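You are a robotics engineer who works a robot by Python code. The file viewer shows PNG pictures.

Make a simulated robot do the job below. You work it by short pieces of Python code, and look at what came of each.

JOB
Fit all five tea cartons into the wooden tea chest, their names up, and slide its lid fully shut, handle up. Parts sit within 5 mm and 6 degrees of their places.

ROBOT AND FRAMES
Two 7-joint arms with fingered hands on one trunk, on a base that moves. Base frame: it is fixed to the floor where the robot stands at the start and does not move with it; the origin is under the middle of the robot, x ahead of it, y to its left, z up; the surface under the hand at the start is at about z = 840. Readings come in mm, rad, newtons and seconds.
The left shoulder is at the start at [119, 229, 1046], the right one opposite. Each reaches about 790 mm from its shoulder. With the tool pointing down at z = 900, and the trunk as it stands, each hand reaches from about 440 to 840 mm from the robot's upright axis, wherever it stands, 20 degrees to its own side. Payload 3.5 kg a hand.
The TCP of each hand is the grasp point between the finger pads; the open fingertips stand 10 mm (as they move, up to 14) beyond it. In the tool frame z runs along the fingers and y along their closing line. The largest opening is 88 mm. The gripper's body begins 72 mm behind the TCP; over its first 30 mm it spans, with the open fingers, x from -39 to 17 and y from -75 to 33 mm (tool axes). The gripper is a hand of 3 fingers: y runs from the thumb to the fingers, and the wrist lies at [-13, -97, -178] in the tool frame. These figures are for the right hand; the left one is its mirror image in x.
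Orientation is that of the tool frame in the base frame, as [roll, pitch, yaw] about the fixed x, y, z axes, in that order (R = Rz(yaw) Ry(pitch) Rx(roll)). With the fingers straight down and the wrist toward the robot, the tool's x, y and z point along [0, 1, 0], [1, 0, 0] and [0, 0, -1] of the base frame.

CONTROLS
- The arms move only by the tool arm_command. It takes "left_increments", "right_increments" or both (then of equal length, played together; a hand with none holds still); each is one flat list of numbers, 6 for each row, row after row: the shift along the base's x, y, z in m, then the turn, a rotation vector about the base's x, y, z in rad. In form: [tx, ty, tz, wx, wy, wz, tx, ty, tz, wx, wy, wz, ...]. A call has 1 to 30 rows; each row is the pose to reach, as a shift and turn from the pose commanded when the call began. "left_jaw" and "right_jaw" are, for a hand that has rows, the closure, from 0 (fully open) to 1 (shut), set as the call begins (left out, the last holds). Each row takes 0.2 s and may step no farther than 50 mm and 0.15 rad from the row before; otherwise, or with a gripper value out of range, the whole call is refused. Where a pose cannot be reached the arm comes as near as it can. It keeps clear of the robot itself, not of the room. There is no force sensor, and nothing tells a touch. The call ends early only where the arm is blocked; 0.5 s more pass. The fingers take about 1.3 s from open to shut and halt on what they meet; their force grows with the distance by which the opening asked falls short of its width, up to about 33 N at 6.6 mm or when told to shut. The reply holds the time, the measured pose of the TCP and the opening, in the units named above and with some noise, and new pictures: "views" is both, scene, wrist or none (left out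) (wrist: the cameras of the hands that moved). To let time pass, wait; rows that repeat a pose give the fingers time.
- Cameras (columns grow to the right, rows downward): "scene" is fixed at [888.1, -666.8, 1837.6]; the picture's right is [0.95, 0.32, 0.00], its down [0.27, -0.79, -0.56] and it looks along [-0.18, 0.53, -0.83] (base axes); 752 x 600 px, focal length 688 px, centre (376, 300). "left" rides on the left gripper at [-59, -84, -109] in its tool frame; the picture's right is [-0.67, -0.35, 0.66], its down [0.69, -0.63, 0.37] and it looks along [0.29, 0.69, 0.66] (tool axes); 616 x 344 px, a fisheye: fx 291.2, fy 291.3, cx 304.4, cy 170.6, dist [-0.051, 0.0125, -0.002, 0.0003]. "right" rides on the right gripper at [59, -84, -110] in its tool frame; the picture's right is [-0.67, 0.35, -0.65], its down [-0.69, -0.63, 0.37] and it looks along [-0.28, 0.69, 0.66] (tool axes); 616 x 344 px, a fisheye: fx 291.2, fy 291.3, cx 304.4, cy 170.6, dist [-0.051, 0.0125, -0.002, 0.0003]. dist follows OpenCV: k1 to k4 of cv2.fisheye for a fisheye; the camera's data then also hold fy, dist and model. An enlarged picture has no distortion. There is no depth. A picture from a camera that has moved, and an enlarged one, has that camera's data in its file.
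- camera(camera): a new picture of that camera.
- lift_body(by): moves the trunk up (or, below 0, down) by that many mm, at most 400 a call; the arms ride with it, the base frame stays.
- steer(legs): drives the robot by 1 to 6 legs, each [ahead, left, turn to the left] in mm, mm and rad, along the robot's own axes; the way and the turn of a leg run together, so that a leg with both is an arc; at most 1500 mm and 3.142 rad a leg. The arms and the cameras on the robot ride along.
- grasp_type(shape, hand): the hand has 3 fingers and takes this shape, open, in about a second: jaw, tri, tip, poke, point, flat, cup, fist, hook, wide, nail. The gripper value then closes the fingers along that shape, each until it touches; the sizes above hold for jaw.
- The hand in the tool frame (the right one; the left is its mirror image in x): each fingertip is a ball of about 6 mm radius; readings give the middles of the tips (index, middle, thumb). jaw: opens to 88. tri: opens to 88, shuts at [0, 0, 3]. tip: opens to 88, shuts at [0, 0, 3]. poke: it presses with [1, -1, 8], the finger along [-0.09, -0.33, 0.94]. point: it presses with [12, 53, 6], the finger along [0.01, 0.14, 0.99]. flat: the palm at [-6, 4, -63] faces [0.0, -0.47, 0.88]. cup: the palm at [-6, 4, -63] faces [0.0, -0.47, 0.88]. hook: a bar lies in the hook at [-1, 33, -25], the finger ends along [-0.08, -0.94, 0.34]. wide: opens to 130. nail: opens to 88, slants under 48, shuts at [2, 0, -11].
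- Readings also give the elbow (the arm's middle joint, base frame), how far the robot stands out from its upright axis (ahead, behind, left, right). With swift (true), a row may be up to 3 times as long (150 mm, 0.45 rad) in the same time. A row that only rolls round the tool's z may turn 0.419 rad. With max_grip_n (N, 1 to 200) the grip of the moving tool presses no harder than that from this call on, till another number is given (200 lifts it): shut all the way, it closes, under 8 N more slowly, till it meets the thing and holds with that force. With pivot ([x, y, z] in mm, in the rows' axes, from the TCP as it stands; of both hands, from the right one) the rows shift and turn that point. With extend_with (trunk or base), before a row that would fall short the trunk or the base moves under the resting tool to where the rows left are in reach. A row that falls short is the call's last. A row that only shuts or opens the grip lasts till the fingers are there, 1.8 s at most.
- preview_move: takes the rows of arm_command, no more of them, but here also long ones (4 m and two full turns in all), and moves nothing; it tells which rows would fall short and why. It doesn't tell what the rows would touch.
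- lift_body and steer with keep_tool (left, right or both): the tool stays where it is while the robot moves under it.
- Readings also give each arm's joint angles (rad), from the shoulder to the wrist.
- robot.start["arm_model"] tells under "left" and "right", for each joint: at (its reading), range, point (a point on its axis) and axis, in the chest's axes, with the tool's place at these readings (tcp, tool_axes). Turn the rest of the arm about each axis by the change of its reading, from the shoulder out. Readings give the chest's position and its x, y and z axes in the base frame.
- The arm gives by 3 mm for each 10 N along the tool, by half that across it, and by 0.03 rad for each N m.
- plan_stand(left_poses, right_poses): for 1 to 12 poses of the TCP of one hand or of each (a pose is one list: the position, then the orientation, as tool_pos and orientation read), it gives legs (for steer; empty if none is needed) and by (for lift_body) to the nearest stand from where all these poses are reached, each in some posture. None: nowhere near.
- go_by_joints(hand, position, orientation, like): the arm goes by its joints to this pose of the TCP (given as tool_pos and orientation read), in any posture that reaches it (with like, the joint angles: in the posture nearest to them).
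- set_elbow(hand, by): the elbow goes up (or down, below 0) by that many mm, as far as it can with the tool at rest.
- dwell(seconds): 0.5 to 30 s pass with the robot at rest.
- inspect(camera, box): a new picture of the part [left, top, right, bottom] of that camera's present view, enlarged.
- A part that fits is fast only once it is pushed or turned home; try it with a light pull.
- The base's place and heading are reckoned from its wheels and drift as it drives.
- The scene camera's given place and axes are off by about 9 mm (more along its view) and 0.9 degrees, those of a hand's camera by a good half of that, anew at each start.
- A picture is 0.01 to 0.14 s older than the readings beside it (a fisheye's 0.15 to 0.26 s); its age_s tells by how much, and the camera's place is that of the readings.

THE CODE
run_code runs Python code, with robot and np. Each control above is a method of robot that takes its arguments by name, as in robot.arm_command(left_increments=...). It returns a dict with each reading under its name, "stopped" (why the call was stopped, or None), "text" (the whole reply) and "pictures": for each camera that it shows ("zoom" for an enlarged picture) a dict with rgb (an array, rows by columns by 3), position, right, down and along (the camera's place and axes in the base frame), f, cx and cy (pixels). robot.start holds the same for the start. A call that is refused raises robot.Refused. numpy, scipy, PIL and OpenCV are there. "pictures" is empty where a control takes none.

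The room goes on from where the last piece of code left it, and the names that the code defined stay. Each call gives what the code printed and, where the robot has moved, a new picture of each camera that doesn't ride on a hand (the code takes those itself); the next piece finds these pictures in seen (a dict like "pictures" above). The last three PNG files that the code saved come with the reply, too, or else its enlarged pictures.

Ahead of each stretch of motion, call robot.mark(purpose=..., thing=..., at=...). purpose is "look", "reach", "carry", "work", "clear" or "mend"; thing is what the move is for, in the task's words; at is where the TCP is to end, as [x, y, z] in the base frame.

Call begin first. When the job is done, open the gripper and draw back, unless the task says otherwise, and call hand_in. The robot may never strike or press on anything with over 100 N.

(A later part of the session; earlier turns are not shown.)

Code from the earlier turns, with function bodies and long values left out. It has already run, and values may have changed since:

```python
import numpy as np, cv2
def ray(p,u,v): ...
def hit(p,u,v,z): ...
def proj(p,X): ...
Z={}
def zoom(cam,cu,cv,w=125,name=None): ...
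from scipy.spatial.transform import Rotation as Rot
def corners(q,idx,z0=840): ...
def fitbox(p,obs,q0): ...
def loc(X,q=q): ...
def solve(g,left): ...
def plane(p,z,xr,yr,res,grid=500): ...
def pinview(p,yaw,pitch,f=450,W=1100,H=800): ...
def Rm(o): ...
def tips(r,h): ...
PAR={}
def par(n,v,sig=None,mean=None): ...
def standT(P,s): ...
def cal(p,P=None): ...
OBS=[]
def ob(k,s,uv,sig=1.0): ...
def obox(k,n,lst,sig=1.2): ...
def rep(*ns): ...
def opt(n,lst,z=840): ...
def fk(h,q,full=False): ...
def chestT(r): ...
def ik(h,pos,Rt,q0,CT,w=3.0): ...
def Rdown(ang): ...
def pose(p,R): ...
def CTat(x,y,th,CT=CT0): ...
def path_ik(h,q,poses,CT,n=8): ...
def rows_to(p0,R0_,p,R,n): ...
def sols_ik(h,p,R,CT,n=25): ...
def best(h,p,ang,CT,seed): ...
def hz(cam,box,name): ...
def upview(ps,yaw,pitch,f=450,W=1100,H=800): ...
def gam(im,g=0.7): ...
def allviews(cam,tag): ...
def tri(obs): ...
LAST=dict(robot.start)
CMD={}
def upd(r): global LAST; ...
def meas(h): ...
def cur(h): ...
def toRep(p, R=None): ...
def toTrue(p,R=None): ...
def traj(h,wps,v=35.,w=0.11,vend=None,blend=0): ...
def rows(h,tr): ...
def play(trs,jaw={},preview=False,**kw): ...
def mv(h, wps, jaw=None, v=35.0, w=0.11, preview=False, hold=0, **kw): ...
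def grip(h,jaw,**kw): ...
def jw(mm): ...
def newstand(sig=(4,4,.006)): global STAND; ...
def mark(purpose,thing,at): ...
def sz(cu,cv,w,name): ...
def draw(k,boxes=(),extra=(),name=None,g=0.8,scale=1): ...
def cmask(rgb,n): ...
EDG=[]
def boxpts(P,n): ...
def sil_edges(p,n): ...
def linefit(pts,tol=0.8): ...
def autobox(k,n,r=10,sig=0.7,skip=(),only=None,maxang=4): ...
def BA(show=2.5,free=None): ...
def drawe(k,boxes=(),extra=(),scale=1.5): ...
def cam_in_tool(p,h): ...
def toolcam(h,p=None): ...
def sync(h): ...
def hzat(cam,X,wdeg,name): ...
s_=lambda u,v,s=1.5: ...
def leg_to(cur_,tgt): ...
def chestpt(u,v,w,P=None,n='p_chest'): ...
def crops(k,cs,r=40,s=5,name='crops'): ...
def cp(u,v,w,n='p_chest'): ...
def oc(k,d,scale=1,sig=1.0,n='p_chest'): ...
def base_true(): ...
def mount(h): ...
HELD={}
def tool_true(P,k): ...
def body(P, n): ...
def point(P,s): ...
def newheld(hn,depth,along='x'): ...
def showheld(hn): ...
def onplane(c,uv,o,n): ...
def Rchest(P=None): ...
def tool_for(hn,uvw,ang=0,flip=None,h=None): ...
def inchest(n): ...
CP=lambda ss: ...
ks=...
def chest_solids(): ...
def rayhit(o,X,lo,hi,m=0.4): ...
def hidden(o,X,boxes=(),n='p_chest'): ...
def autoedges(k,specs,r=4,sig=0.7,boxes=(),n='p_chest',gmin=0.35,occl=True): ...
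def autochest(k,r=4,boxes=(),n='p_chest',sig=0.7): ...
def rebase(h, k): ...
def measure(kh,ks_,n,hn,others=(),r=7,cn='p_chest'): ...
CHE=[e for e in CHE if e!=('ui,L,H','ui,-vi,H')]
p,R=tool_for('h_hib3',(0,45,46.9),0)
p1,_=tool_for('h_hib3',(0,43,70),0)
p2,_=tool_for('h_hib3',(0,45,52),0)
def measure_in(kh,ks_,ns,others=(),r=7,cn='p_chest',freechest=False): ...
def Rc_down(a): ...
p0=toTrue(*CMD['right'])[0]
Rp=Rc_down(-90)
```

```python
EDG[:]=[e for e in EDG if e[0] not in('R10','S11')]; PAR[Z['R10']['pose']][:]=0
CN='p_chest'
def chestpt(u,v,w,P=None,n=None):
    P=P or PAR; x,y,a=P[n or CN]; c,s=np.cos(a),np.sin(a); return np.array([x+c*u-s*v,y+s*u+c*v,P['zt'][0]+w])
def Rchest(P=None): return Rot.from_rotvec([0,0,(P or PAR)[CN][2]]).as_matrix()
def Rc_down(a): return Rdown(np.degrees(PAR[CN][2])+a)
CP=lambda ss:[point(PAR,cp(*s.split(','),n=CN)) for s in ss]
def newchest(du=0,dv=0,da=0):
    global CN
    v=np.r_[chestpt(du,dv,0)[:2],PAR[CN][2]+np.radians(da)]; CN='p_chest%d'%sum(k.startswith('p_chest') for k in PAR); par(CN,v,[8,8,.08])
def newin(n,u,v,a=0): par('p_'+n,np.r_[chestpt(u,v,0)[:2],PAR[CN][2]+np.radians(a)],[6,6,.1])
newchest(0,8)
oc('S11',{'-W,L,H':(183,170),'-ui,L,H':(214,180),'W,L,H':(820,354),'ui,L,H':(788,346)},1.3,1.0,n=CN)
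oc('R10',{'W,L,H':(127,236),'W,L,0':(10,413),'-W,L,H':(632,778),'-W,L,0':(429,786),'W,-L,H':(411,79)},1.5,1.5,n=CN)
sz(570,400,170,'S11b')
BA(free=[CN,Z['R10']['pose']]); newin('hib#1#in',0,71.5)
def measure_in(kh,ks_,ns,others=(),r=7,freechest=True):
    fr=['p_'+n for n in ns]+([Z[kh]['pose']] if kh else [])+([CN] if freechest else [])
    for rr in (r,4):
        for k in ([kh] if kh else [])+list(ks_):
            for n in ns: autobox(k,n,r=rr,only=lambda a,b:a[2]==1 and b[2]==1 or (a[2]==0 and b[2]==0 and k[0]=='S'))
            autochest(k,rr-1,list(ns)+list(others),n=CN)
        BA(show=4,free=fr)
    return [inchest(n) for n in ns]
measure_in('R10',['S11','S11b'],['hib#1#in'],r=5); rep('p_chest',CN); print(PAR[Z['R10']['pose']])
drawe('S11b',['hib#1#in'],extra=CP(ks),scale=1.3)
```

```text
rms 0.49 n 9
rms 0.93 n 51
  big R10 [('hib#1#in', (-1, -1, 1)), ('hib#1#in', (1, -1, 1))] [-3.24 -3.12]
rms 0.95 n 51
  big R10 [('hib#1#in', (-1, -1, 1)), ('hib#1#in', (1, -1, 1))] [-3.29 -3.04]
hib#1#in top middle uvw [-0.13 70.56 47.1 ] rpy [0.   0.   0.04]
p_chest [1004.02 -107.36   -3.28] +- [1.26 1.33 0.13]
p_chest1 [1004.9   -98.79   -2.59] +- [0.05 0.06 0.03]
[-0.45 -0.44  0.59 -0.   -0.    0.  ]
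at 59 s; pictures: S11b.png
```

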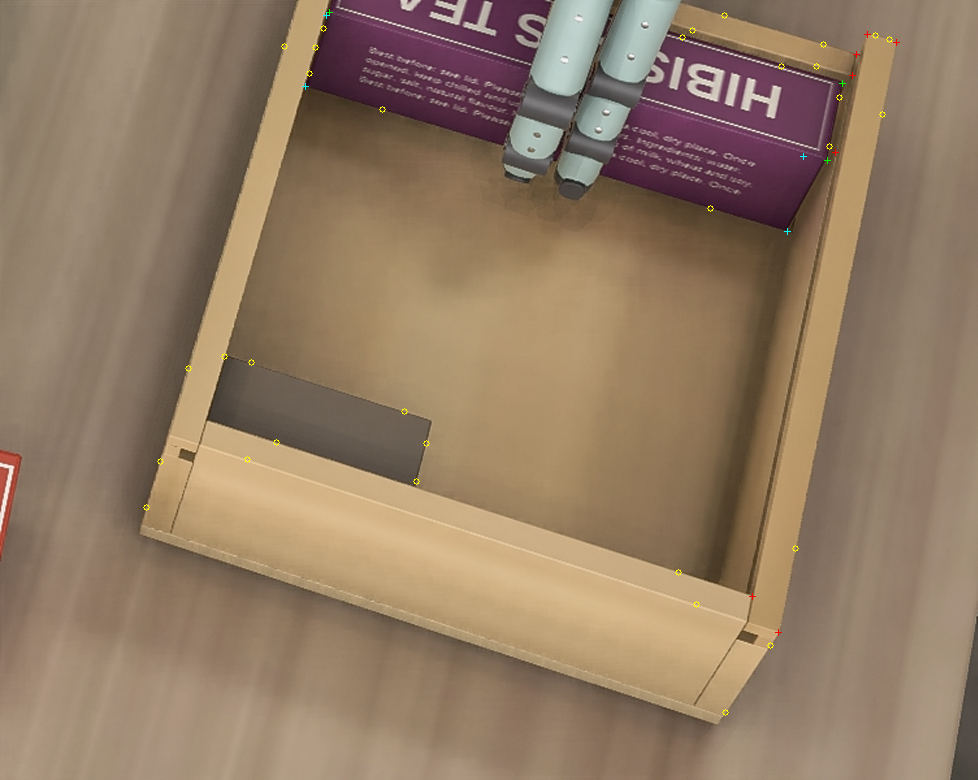

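```python
rebase('right','R10'); p0,R0_=toTrue(*CMD['right']); Rc=Rchest()
rep('p_mate'); pm=PAR['p_mate']; Rg=Rdown(np.degrees(pm[2])+90); top=PAR['zt'][0]+PAR['Hc'][0]
mark('clear','hibiscus tea carton',p0+[0,-5,75])
wp1=[(p0+Rc@[0,-4,3],R0_),(p0+Rc@[0,-5,72],R0_)]
mv('right',wp1,v=[6,28])
mark('reach','mate tea carton',[pm[0],pm[1],top-5])
wp=[([930,-30,965],Rdown(235)),([pm[0]+5,pm[1],935],Rg),([pm[0],pm[1],top+14],Rg)]
mv('right',wp,preview=True)
mv('right',wp,jaw=jw(74),v=[35,35,18],hold=1)
hzat('right',[pm[0],pm[1],870],62,'R11'); autobox('R11','mate',r=8); BA(free=['p_mate',Z['R11']['pose']]); rep('p_mate'); print(PAR[Z['R11']['pose']]); drawe('R11',['mate'])
print(tool_true(PAR,'R11')[0],LAST['right_fingertips'])
```

```text
p_mate [816.48 -71.93  94.64] +- [0.95 1.01 0.15]
right at [936.5 -29.7 939.9] err [-0.28  0.28 -0.58] [ 0.05 -0.03 -0.24] grip 82.2 q [ 1.85  1.22 -1.23  1.98  2.41 -1.2  -0.11]
16 rows: every row is in reach
right fingertips at the last pose, as now bent (base frame): [[688.0, -87.0, 892.0], [686.0, -73.0, 891.0], [787.0, -79.0, 894.0]]
right at [735.9 -81.1 894.3] err [-1.9  -0.51 -0.93] [ 0.58 -0.31  0.03] grip 77.0 q [ 2.16  0.67 -1.74  1.39  1.7  -1.17  1.51]
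right centre 266 226
rms 0.56 n 35
p_mate [816.48 -71.93  94.63] +- [0.06 0.09 0.06]
[-0.21 -0.07 -0.29 -0.    0.    0.  ]
[815.77 -72.21 895.27] [[5.1, 39.5, 5.0], [-8.8, 43.2, 2.9], [0.0, -44.4, 3.2]]
at 64 s; pictures: scene, R11.png
```

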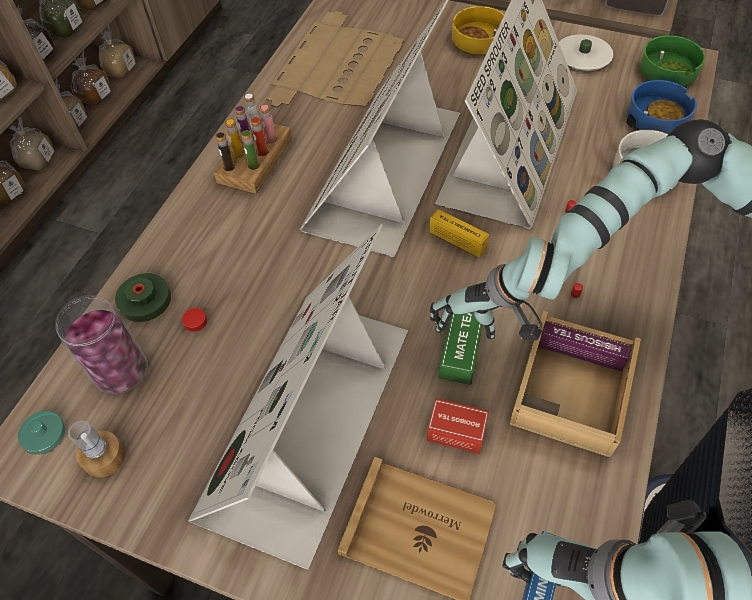

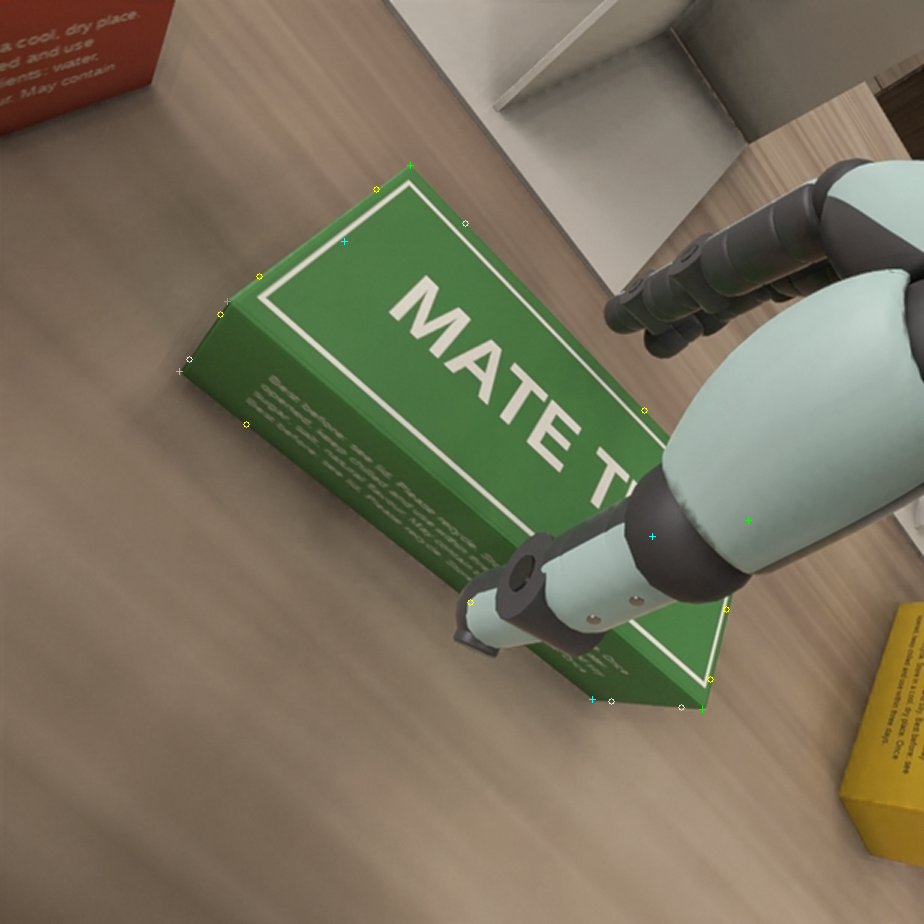

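```python
rebase('right','R11')
mv('right',[([pm[0],pm[1],top-5.5],Rg)],v=12)
grip('right',1.0,max_grip_n=16); print(LAST['right_fingertips'])
newheld('h_mate',5.5); PAR['h_mate'][1]=-1.5
mark('carry','mate tea carton',chestpt(17,-13,42))
p,R=tool_for('h_mate',(17,-13.2,110),-90); print(p,R[:,1])
wp=[([pm[0]+2,pm[1],935],Rg),([pm[0]+40,pm[1]-6,965],Rg),(p+[-30,3,22],R),(p,R)]
mv('right',wp,v=[22,30,32,16],hold=1); print(LAST['right_fingertips'])
hzat('right',chestpt(20,-10,75),66,'R12'); sz(585,375,150,'S12'); HELD['mate#a']=('R12','h_mate')
def measure(kh,ks_,n,hn,others=(),r=7,freechest=False):
    fr=[hn,Z[kh]['pose']]+([CN] if freechest else [])
    for rr in (r,4):
        for k in [kh]+list(ks_): autobox(k,n,r=rr)
        autochest(kh,min(rr-1,6),[n]+list(others),n=CN)
        if freechest:
            for k in ks_: autochest(k,min(rr-1,6),[n]+list(others),n=CN)
        BA(show=4,free=fr)
    showheld(hn); print('pose err',PAR[Z[kh]['pose']][:3],np.degrees(PAR[Z[kh]['pose']][3:]))
    return inchest(n)
measure('R12',['S12'],'mate#a','h_mate',['hib#1#in'],r=12); drawe('R12',['mate#a'],extra=CP(ks)); drawe('S12',['mate#a'],extra=CP(ks),scale=1.3)
```

```text
right at [736.3 -81.4 874.7] err [-1.5  -0.81 -1.03] [-0.06  0.09 -0.03] grip 77.0 q [ 2.13  0.66 -1.75  1.4   1.64 -1.14  1.55]
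right at [736.2 -81.2 874.7] err [-1.6  -0.61 -1.03] [-0.06  0.09 -0.03] grip 57.8 q [ 2.13  0.66 -1.75  1.41  1.64 -1.14  1.55]
[[5.1, 39.5, 5.0], [-9.0, 33.3, 3.1], [1.2, -28.5, 1.8]]
[1019.78 -112.68  944.68] [-1.    0.05  0.  ]
right at [ 937.1 -133.5  944.6] err [-1.47 -1.12 -0.08] [-0.13  0.45 -0.07] grip 52.8 q [ 2.61  0.7  -1.81  2.08  1.89 -1.4   2.33]
[[4.2, 34.0, 4.1], [-9.5, 33.5, 4.2], [-0.7, -28.5, 2.1]]
right centre 263 235
rms 1.24 n 15
  big R12 ['-ui,L,H', '-ui,-vi,H'] [-1.16  3.78]
rms 0.76 n 16
h_mate [-0.59  2.79 -6.06] [0.58 1.35 2.05] +- [0.11 0.2  0.2 ] [0.3  0.21 0.13]
pose err [-0.71 -1.39  1.95] [0.21 0.04 0.17]
mate#a top middle uvw [ 12.8  -12.84 112.23] rpy [  0.09  -1.29 -92.04]
at 70 s; pictures: scene, R12.png, S12.png
```

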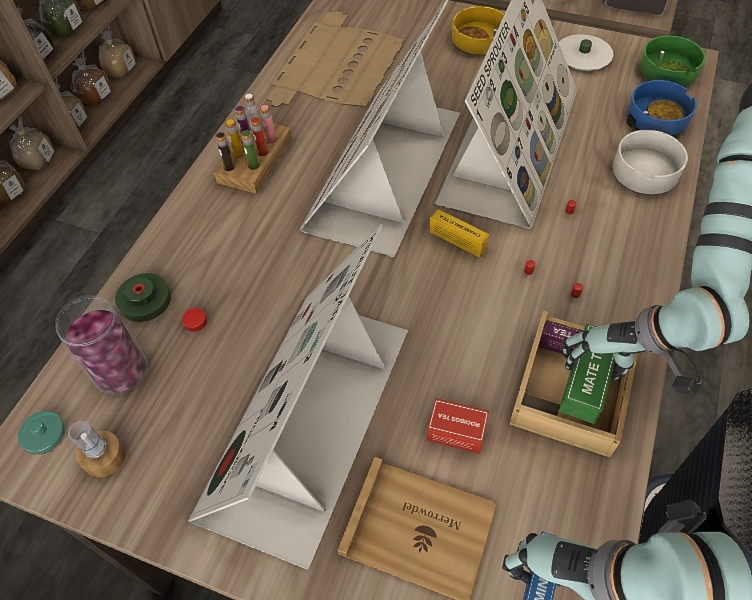

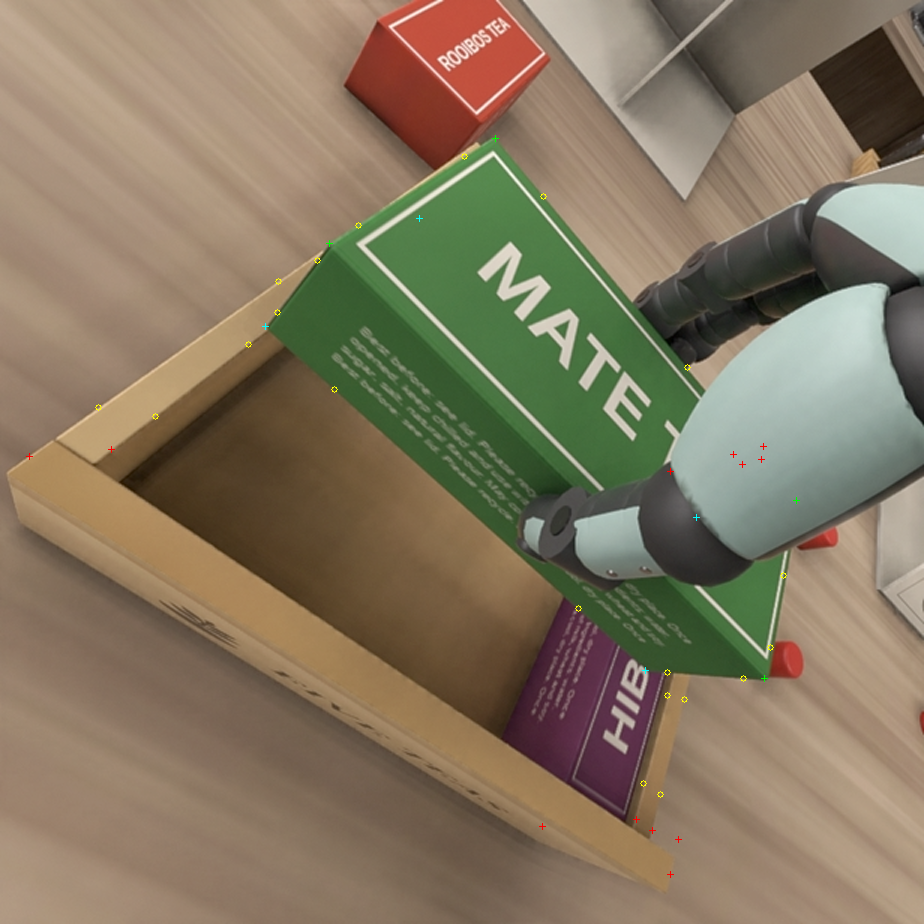

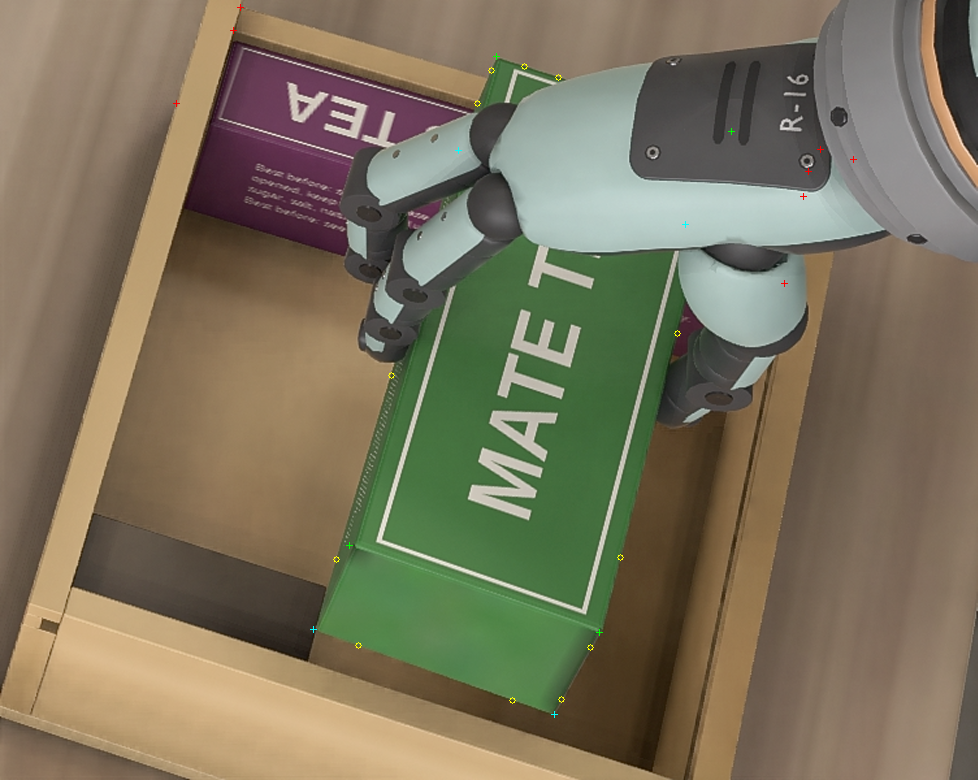

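```python
EDG[:]=[e for e in EDG if e[0] not in('R12','S12')]
r=upd(robot.dwell(seconds=0.5)); print(meas('right')[0],LAST['right_fingertips'])
hzat('right',chestpt(20,-10,75),66,'R13'); sz(585,375,150,'S13'); HELD['mate#a']=('R13','h_mate')
print(Z['R13']['position'],Z['R12']['position'])
d=np.abs(Z['S13']['rgb'].astype(int)-Z['S12']['rgb']).mean(); print(d)
draw('R13',['mate#a'],extra=CP(ks),scale=1.5)
```

```text
[ 936.9 -133.4  944.5] [[4.2, 34.0, 4.1], [-9.5, 33.5, 4.2], [-0.7, -28.5, 2.1]]
right centre 263 235
[1017.4 -198.5 1053.4] [1017.8 -198.6 1053.3]
2.1315314716312055
at 70 s; pictures: scene, R13.png
```

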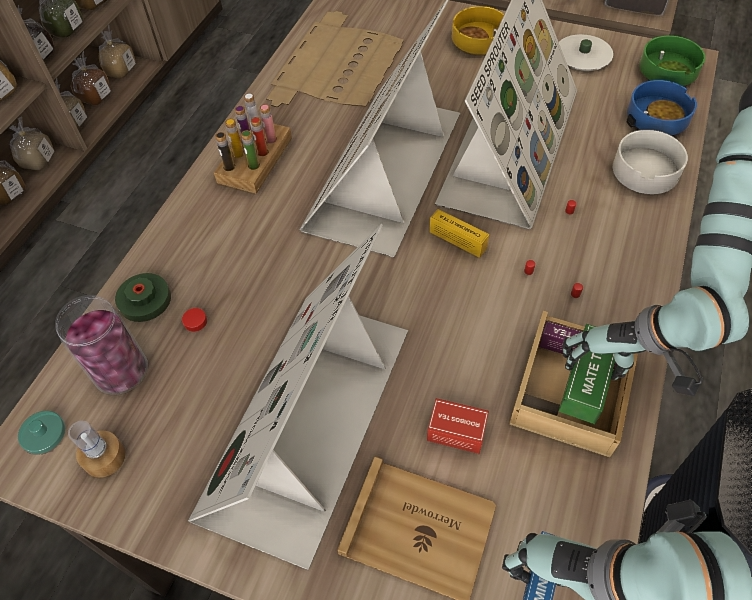

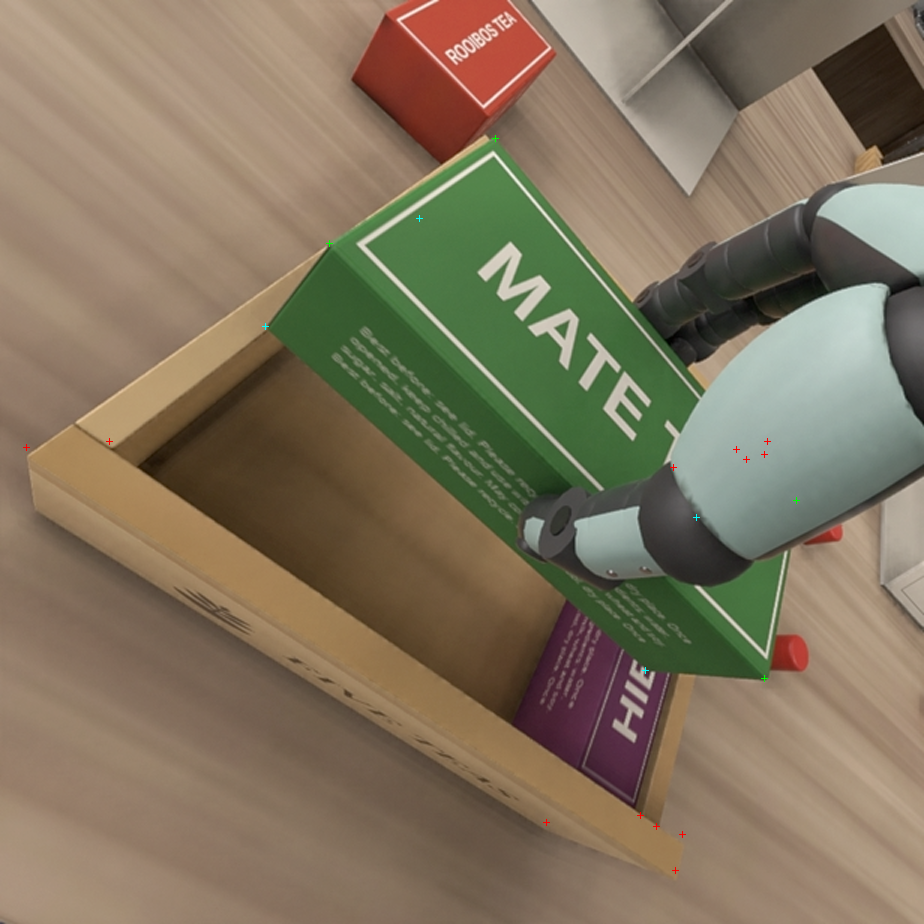

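```python
oc('R13',{'W,-L,H':(27,454),'ui,-vi,H':(110,446),'W,L,H':(677,879)},1.5,1.5,n=CN)
CHE_in=[('ui,L,H','ui,-vi,H')]
def chest_extra(k,boxes,r=3): return autoedges(k,[(cp(*a.split(','),n=CN),cp(*b.split(','),n=CN)) for a,b in CHE_in],r,0.7,boxes,CN)
BA(free=[Z['R13']['pose']]); chest_extra('R13',['mate#a']); autobox('R13','roo',r=6)
measure('R13',['S13'],'mate#a','h_mate',['hib#1#in'],r=7); drawe('R13',['mate#a'],extra=CP(ks))
```

```text
rms 0.36 n 3
rms 0.83 n 29
rms 0.83 n 29
h_mate [-0.76  2.19 -6.51] [0.18 1.36 1.99] +- [0.11 0.13 0.17] [0.29 0.18 0.08]
pose err [-0.4  -0.43  0.58] [-0.16  0.27  0.21]
mate#a top middle uvw [ 13.03 -12.37 111.13] rpy [ -0.37  -1.67 -91.92]
at 70 s; pictures: R13.png
```

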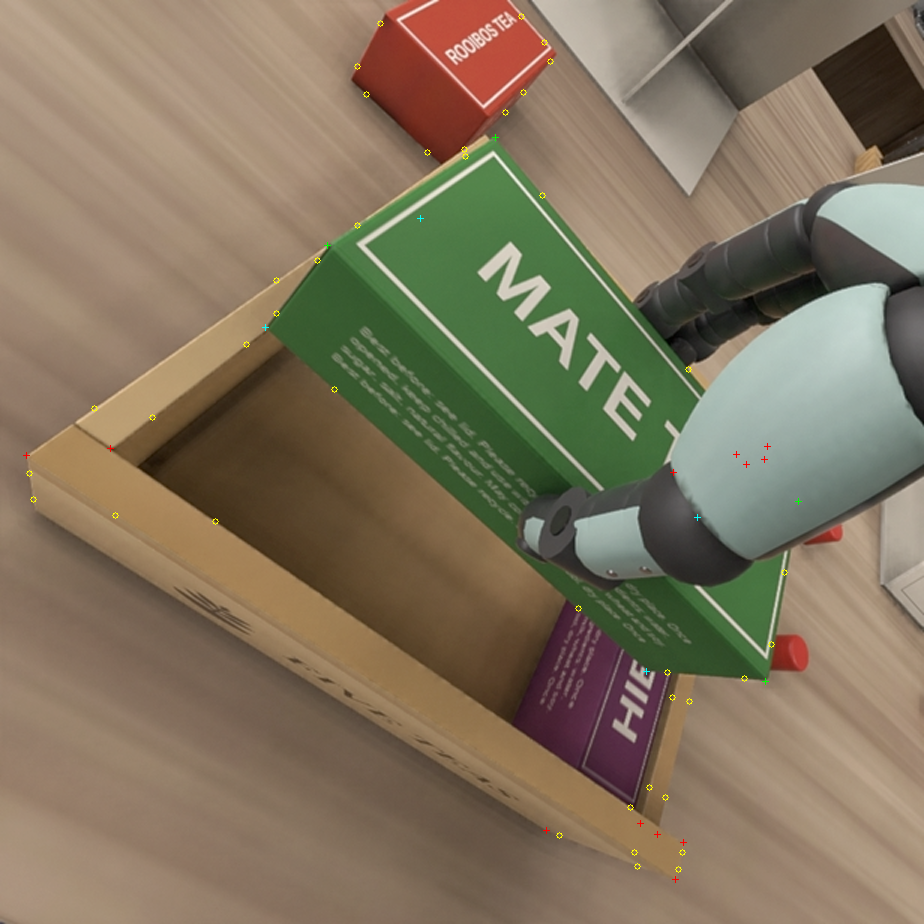

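```python
def settle(): 
    upd(robot.dwell(seconds=0.5))
rebase('right','R13')
wp=[tool_for('h_mate',x,-90) for x in ((17,-12.6,108),(17,-12.6,97),(17,-13.8,91),(17,-13.8,83))]
mv('right',wp,v=[4,8,6,6],w=0.03,hold=2)
hzat('right',chestpt(20,-10,60),70,'R14'); sz(585,380,150,'S14'); newheld('h_mate2',6); PAR['h_mate2']=PAR['h_mate'].copy(); HELD['mate#b']=('R14','h_mate2')
chest_extra('R14',['mate#b'],5)
measure('R14',['S14'],'mate#b','h_mate2',['hib#1#in'],r=7); drawe('R14',['mate#b'],extra=CP(ks)); drawe('S14',['mate#b'],extra=CP(ks),scale=1.3)
```

```text
right at [ 941.2 -134.   914.9] err [-0.93 -0.13 -1.75] [ 0.22 -0.26 -0.41] grip 52.8 q [ 2.57  0.66 -1.83  2.1   1.82 -1.38  2.36]
right centre 283 225
rms 1.16 n 21
rms 1.11 n 21
h_mate2 [-0.86  2.21 -6.76] [0.45 1.71 1.93] +- [0.12 0.14 0.21] [0.33 0.24 0.1 ]
pose err [-0.47  0.55  0.09] [-0.1   0.23  0.03]
mate#b top middle uvw [ 17.22 -12.97  82.54] rpy [  0.37  -0.27 -90.19]
at 72 s; pictures: scene, R14.png, S14.png
```

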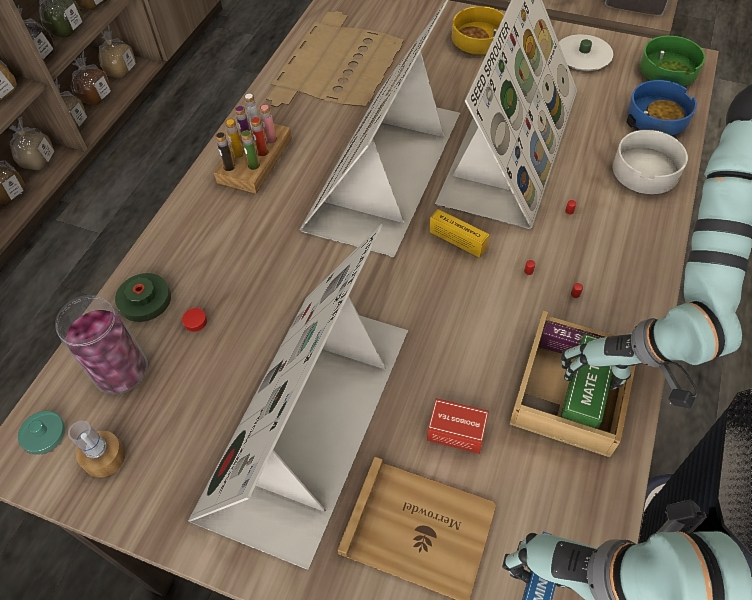

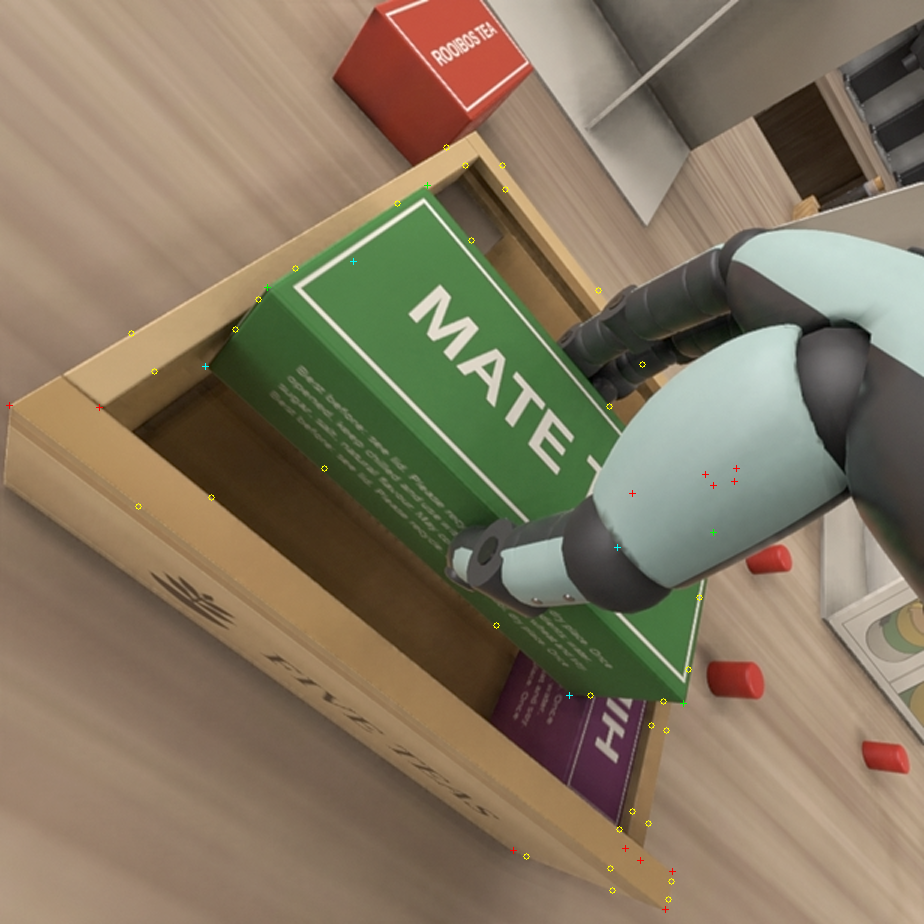

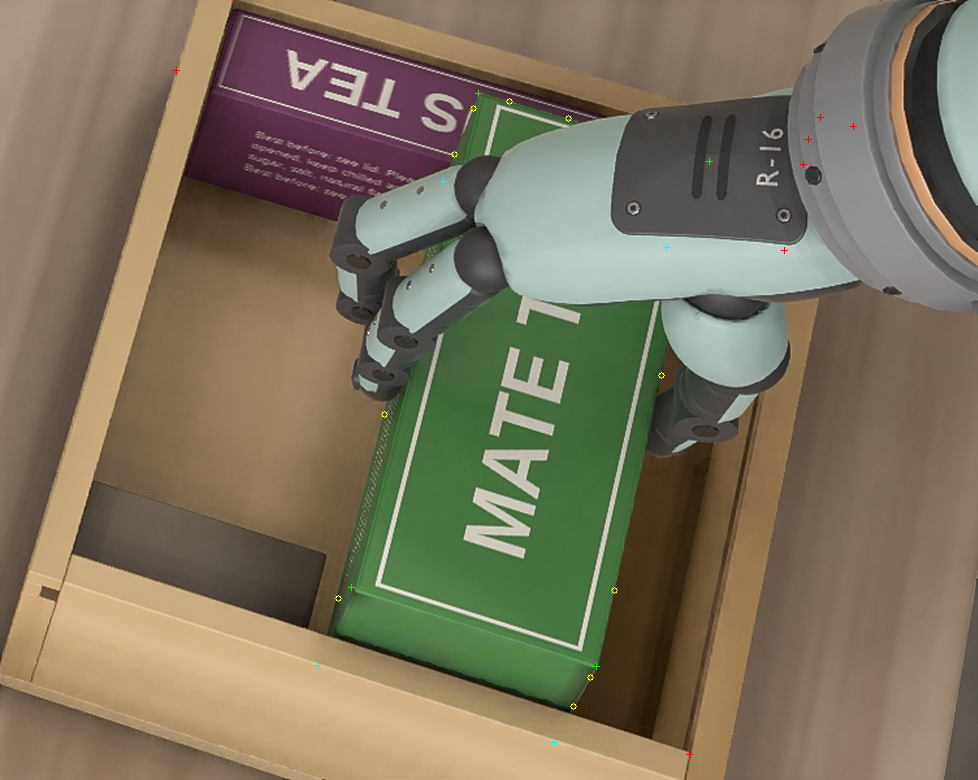

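```python
rebase('right','R14')
wp=[tool_for('h_mate2',x,-90) for x in ((16.7,-13.5,53),(16.7,-13.5,47.3))]
mv('right',wp,v=[13,4],w=0.03)
p0,R0_=toTrue(*CMD['right'])
mv('right',[(p0+R0_[:,1]*3,R0_)],jaw=jw(61),v=3,hold=2); print(LAST['right_fingertips'])
hzat('right',chestpt(20,-10,45),70,'R15'); sz(575,385,160,'S15'); newin('mate#in',16.7,-13.5,90)
chest_extra('R15',['mate#in'],5)
measure_in('R15',['S15'],['mate#in'],['hib#1#in'],freechest=False); drawe('R15',['mate#in'],extra=CP(ks)); drawe('S15',['mate#in'],extra=CP(ks),scale=1.3)
print(Rchest().T@(tool_true(PAR,'R15')[0]-chestpt(0,0,0)))
```

```text
right at [ 940.7 -135.   881.4] err [-1.15 -1.4   0.72] [-0.15 -0.51 -0.23] grip 52.3 q [ 2.51  0.61 -1.87  2.11  1.72 -1.37  2.44]
right at [ 936.4 -134.7  880.7] err [-2.45 -1.29 -0.  ] [-0.15 -0.51 -0.23] grip 62.2 q [ 2.51  0.61 -1.87  2.1   1.72 -1.36  2.43]
[[3.3, 38.1, 3.5], [-8.8, 36.9, 4.6], [0.1, -36.2, 1.8]]
right centre 304 224
rms 1.75 n 15
  big R15 [('mate#in', (-1, 1, 1)), ('mate#in', (1, 1, 1))] [-3.81 -3.54]
rms 1.7 n 15
  big R15 [('mate#in', (-1, 1, 1)), ('mate#in', (1, 1, 1))] [-3.66 -3.35]
mate#in top middle uvw [ 16.01 -14.66  47.1 ] rpy [ 0.    0.   89.64]
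[ 15.84 -14.74  41.38]
at 75 s; pictures: scene, R15.png, S15.png
```

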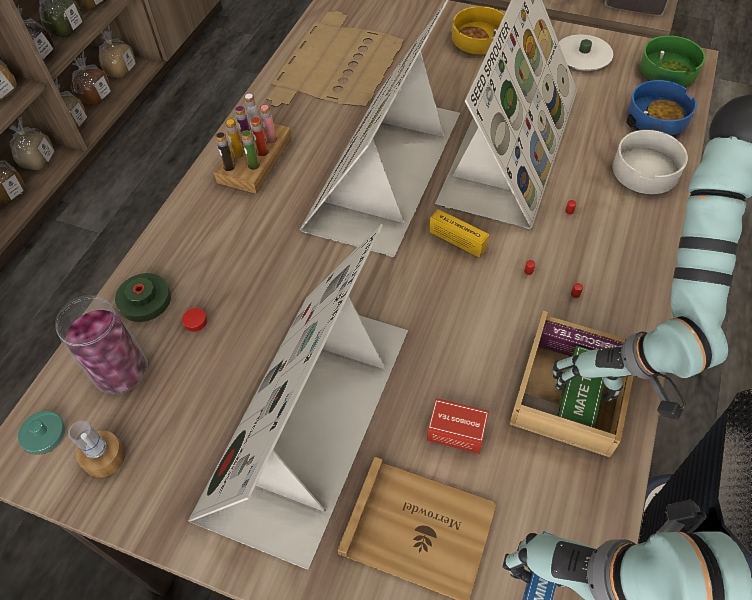

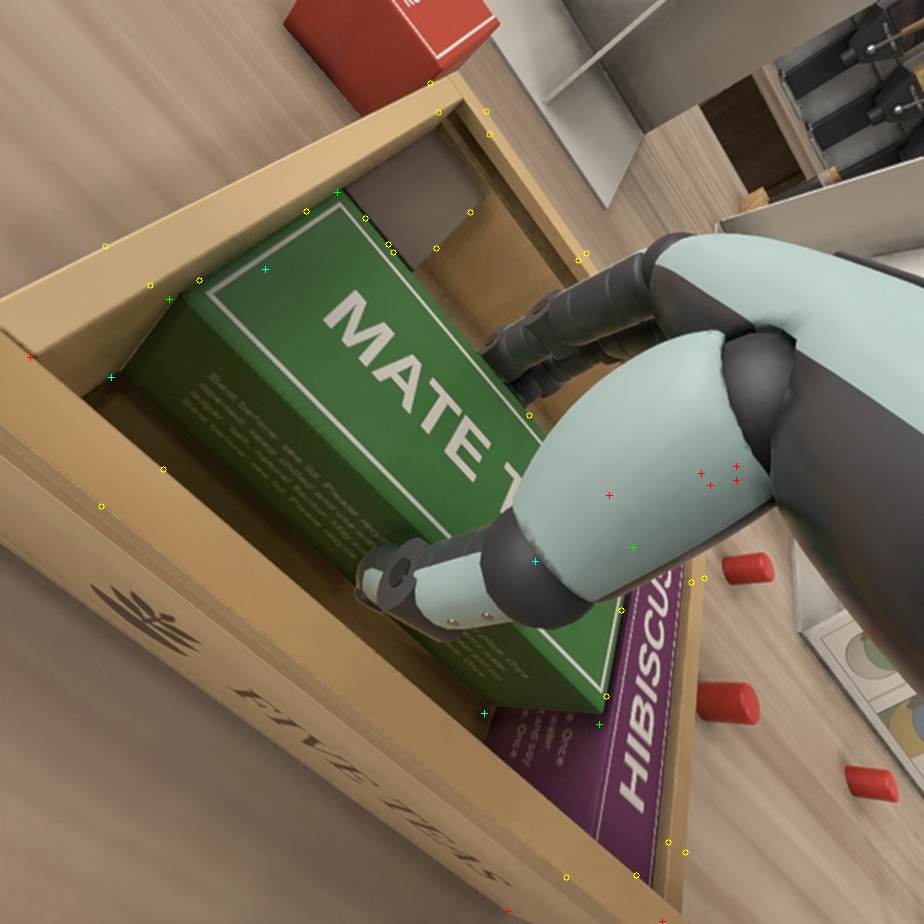

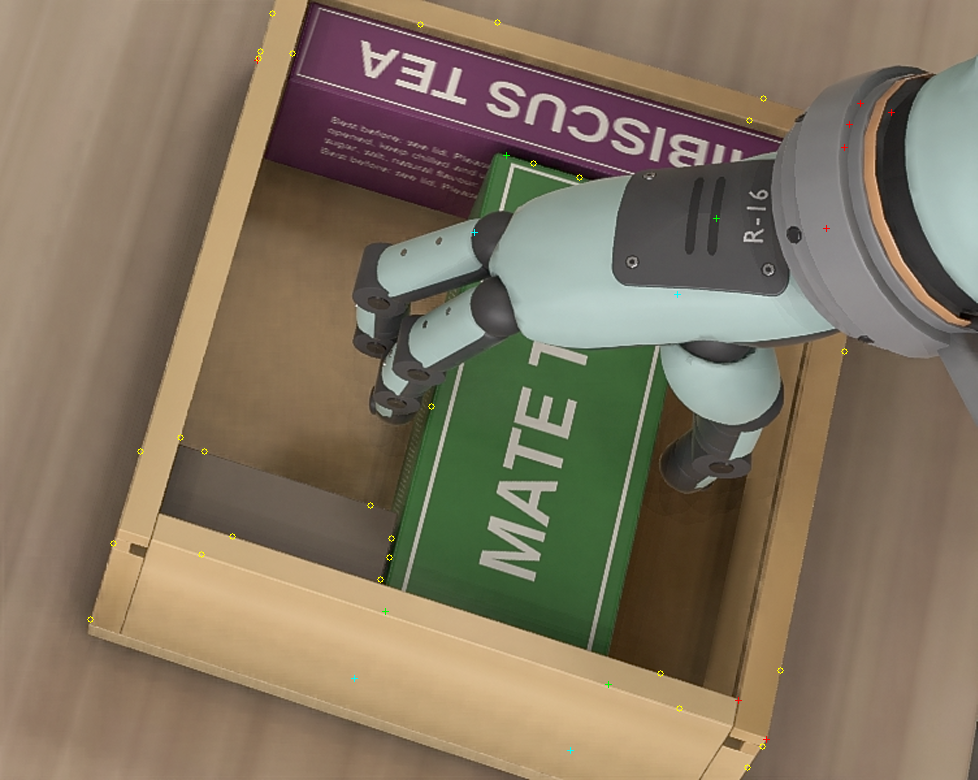

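```python
EDG[:]=[e for e in EDG if not(e[1][1]=='mate#in')]
rebase('right','R15'); p0,R0_=toTrue(*CMD['right'])
tp=np.array([-2.7,37.5,4.0]); Rc=Rchest(); t0_=Rc.T@(p0+R0_@tp-chestpt(0,0,0)); print(t0_)
def tipat(uvw,R): return (chestpt(*uvw)-R@tp,R)
Rt=lambda a: Rc_down(180)@Rot.from_rotvec([np.radians(a),0,0]).as_matrix()
wp=[tipat((t0_[0]-.5,-13,38),Rt(8)),tipat((t0_[0]-.5,-13,38.5),Rt(17)),tipat((t0_[0]+2,-13,39),Rt(25)),tipat((5,-13,39),Rt(25)),tipat((10.3,-13,39),Rt(25))]
mark('work','mate tea carton',wp[-1][0])
mv('right',wp,preview=True)
mv('right',wp,v=[12,12,12,10,3],hold=2)
hzat('right',chestpt(30,-10,45),70,'R16'); sz(575,385,160,'S16'); newin('mate#1#in',43,-13.5,90)
chest_extra('R16',['mate#1#in'],5)
measure_in('R16',['S16'],['mate#1#in'],['hib#1#in'],freechest=False,r=9); drawe('R16',['mate#1#in'],extra=CP(ks)); drawe('S16',['mate#1#in'],extra=CP(ks),scale=1.3)
pt,Rt_=tool_true(PAR,'R16'); print(Rchest().T@(pt+Rt_@tp-chestpt(0,0,0)),LAST['right_fingertips'])
```

```text
[-21.72 -13.1   37.44]
6 rows: every row is in reach
right fingertips at the last pose, as now bent (base frame): [[932.0, -138.0, 878.0], [934.0, -125.0, 879.0], [998.0, -141.0, 911.0]]
right at [ 964.2 -138.3  898.2] err [-1.08 -0.73 -0.46] [0.19 0.14 0.22] grip 60.3 q [ 2.42  0.69 -1.76  1.91  2.23 -1.36  2.  ]
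right centre 308 202
rms 3.4 n 16
  big R16 ['ui,vi,hl', '-ui,vi,hl'] [-7.86 -7.12]
  big S16 [('mate#1#in', (-1, 1, 0)), ('mate#1#in', (1, 1, 0))] [8.62 7.45]
rms 0.58 n 15
mate#1#in top middle uvw [ 43.08 -13.81  47.1 ] rpy [ 0.    0.   89.99]
[  9.45 -12.9   38.06] [[4.9, 37.6, 3.1], [-9.9, 37.3, 3.6], [0.8, -36.7, 1.8]]
at 77 s; pictures: scene, R16.png, S16.png
```

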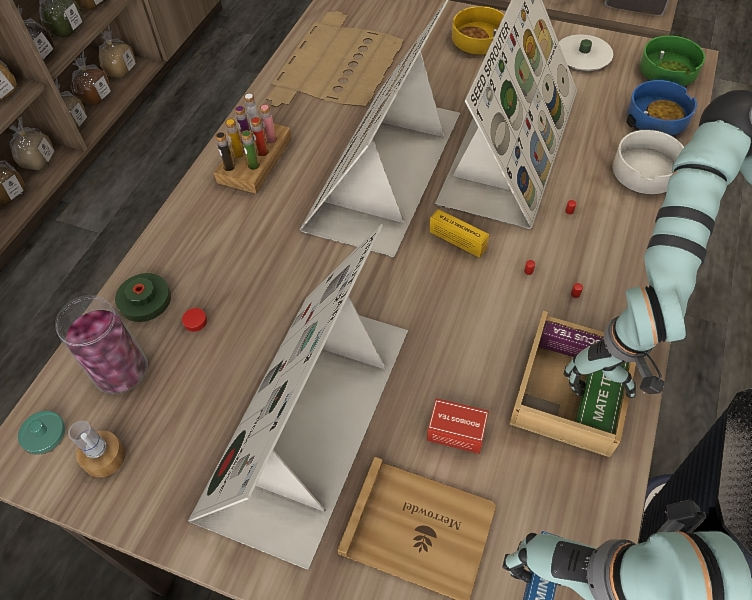

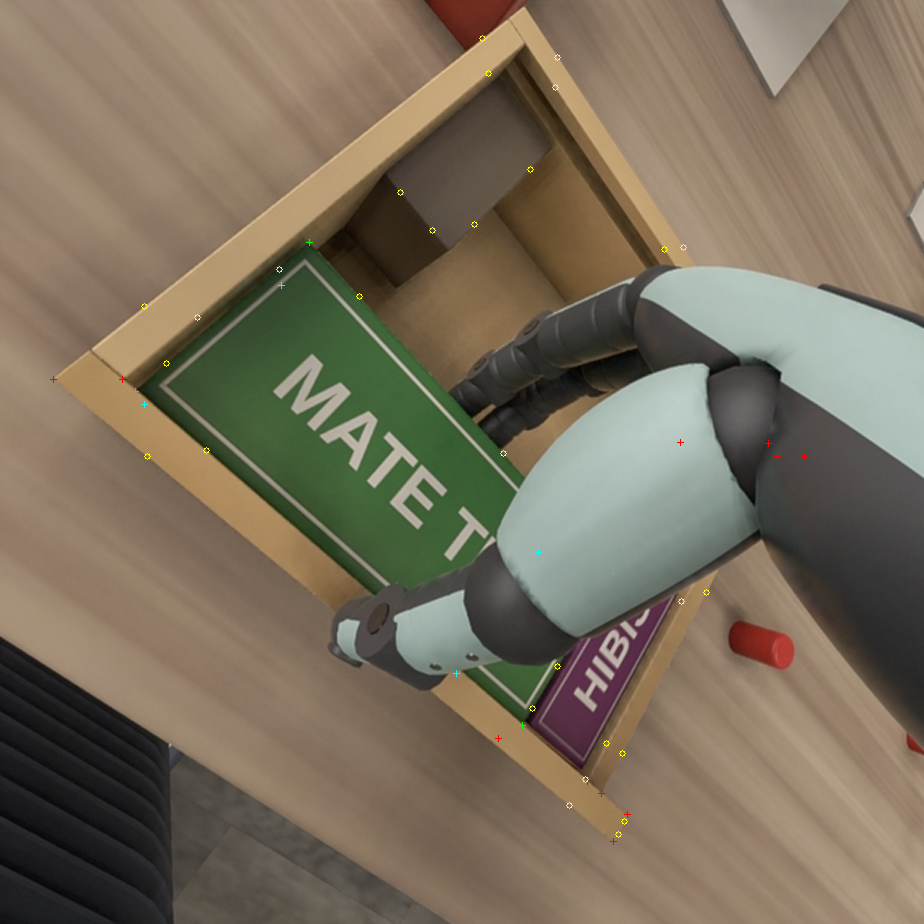

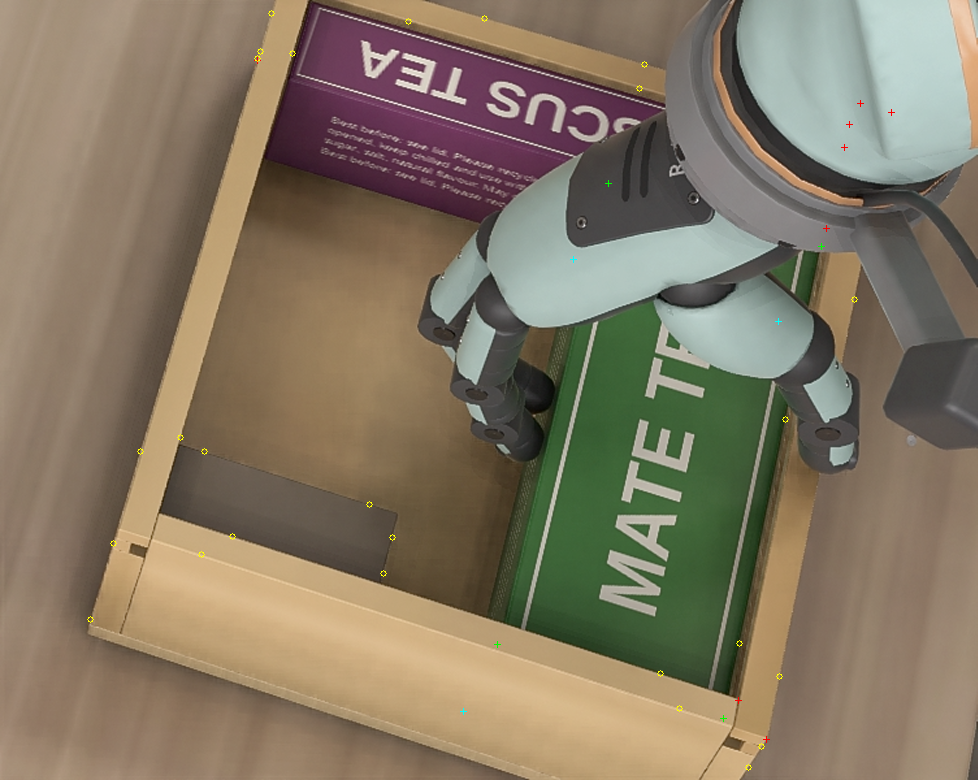

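```python
rebase('right','R16'); p0,R0_=toTrue(*CMD['right']); Rc=Rchest()
BA(show=9,free=['p_roo']); rep('p_roo'); pr=PAR['p_roo']; Rg=Rdown(np.degrees(pr[2])+180)
mark('reach','rooibos tea carton',[pr[0],pr[1],top-3])
wp=[(p0+Rc@[-5,0,6],R0_),(p0+Rc@[-12,-3,45],Rt(20)),([900,-190,945],Rg),([pr[0],pr[1],top+28],Rg)]
mv('right',wp,preview=True)
mv('right',wp,v=[8,25,35,25])
r=upd(robot.grasp_type(shape='wide',hand='right')); print(LAST['right_fingertips'],LAST['right_grip_width'],meas('right')[0])
hzat('right',[pr[0],pr[1],870],62,'R17'); autobox('R17','roo',r=8); BA(free=['p_roo',Z['R17']['pose']]); rep('p_roo'); print(PAR[Z['R17']['pose']]); drawe('R17',['roo'])
print(tool_true(PAR,'R17')[0])
```

```text
rms 0.79 n 23
p_roo [ 847.28 -223.86    2.84] +- [0.06 0.09 0.12]
9 rows: every row is in reach
right fingertips at the last pose, as now bent (base frame): [[723.0, -239.0, 905.0], [723.0, -225.0, 906.0], [797.0, -234.0, 907.0]]
right at [ 760.5 -233.7  908.8] err [ 0.25  0.27 -0.43] [ 0.06 -0.21  0.11] grip 57.8 q [ 2.27  0.24 -1.72  1.04  1.86 -1.31  1.65]
[[5.0, 69.0, -11.6], [-9.5, 68.0, -9.9], [0.2, -70.0, -10.3]] 127.6 [ 760.4 -233.7  908.4]
right centre 255 228
rms 1.01 n 28
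  big L8b [('roo', (-1, -1, 1)), ('roo', (-1, 1, 1))] [1.71 1.97]
  big R17 [('roo', (-1, -1, 1)), ('roo', (-1, 1, 1))] [2.05 2.24]
  big R17 [('roo', (1, -1, 0)), ('roo', (1, 1, 0))] [-2.78 -1.66]
p_roo [ 847.28 -223.84    2.83] +- [0.06 0.09 0.12]
[ 0.26 -1.04  1.63 -0.    0.    0.  ]
[ 847.68 -224.32  909.25]
at 81 s; pictures: scene, R17.png
```

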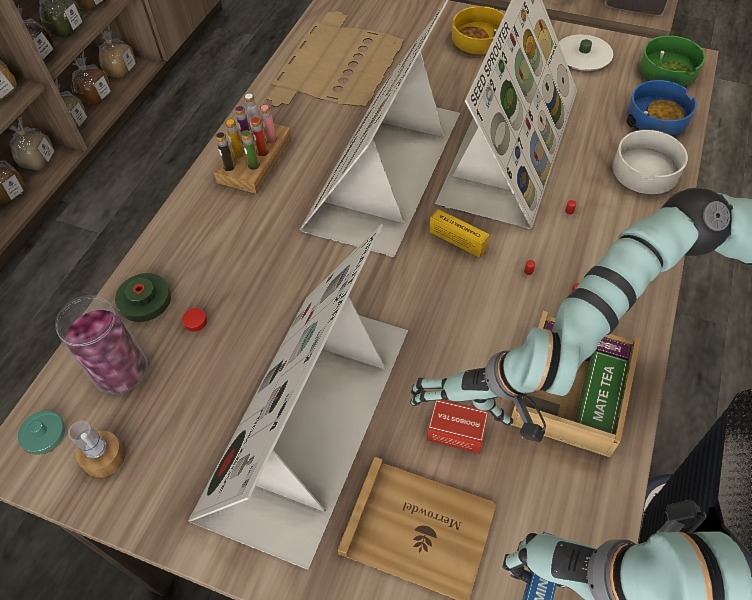

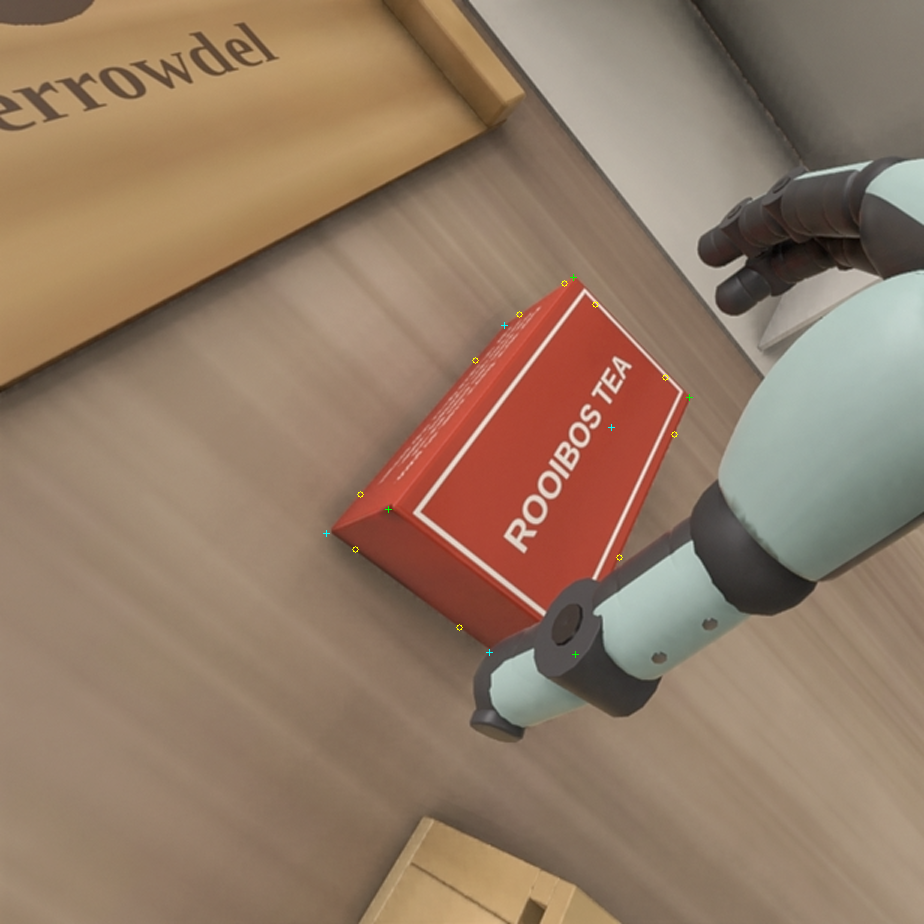

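```python
rebase('right','R17'); CMD['right']=(CMD['right'][0]*0.5+0.5*meas('right')[0],CMD['right'][1])
mv('right',[([pr[0],pr[1],top-4.5],Rg)],jaw=1-96/130,v=12)
print(LAST['right_fingertips'])
```

```text
right at [ 758.5 -233.2  879. ] err [-1.75  0.77  2.27] [-0.11 -0.09  0.11] grip 93.1 q [ 2.23  0.22 -1.74  1.06  1.79 -1.27  1.69]
[[4.2, 54.4, 0.1], [-9.4, 54.0, 1.0], [0.3, -55.3, -0.9]]
at 83 s; pictures: scene
```

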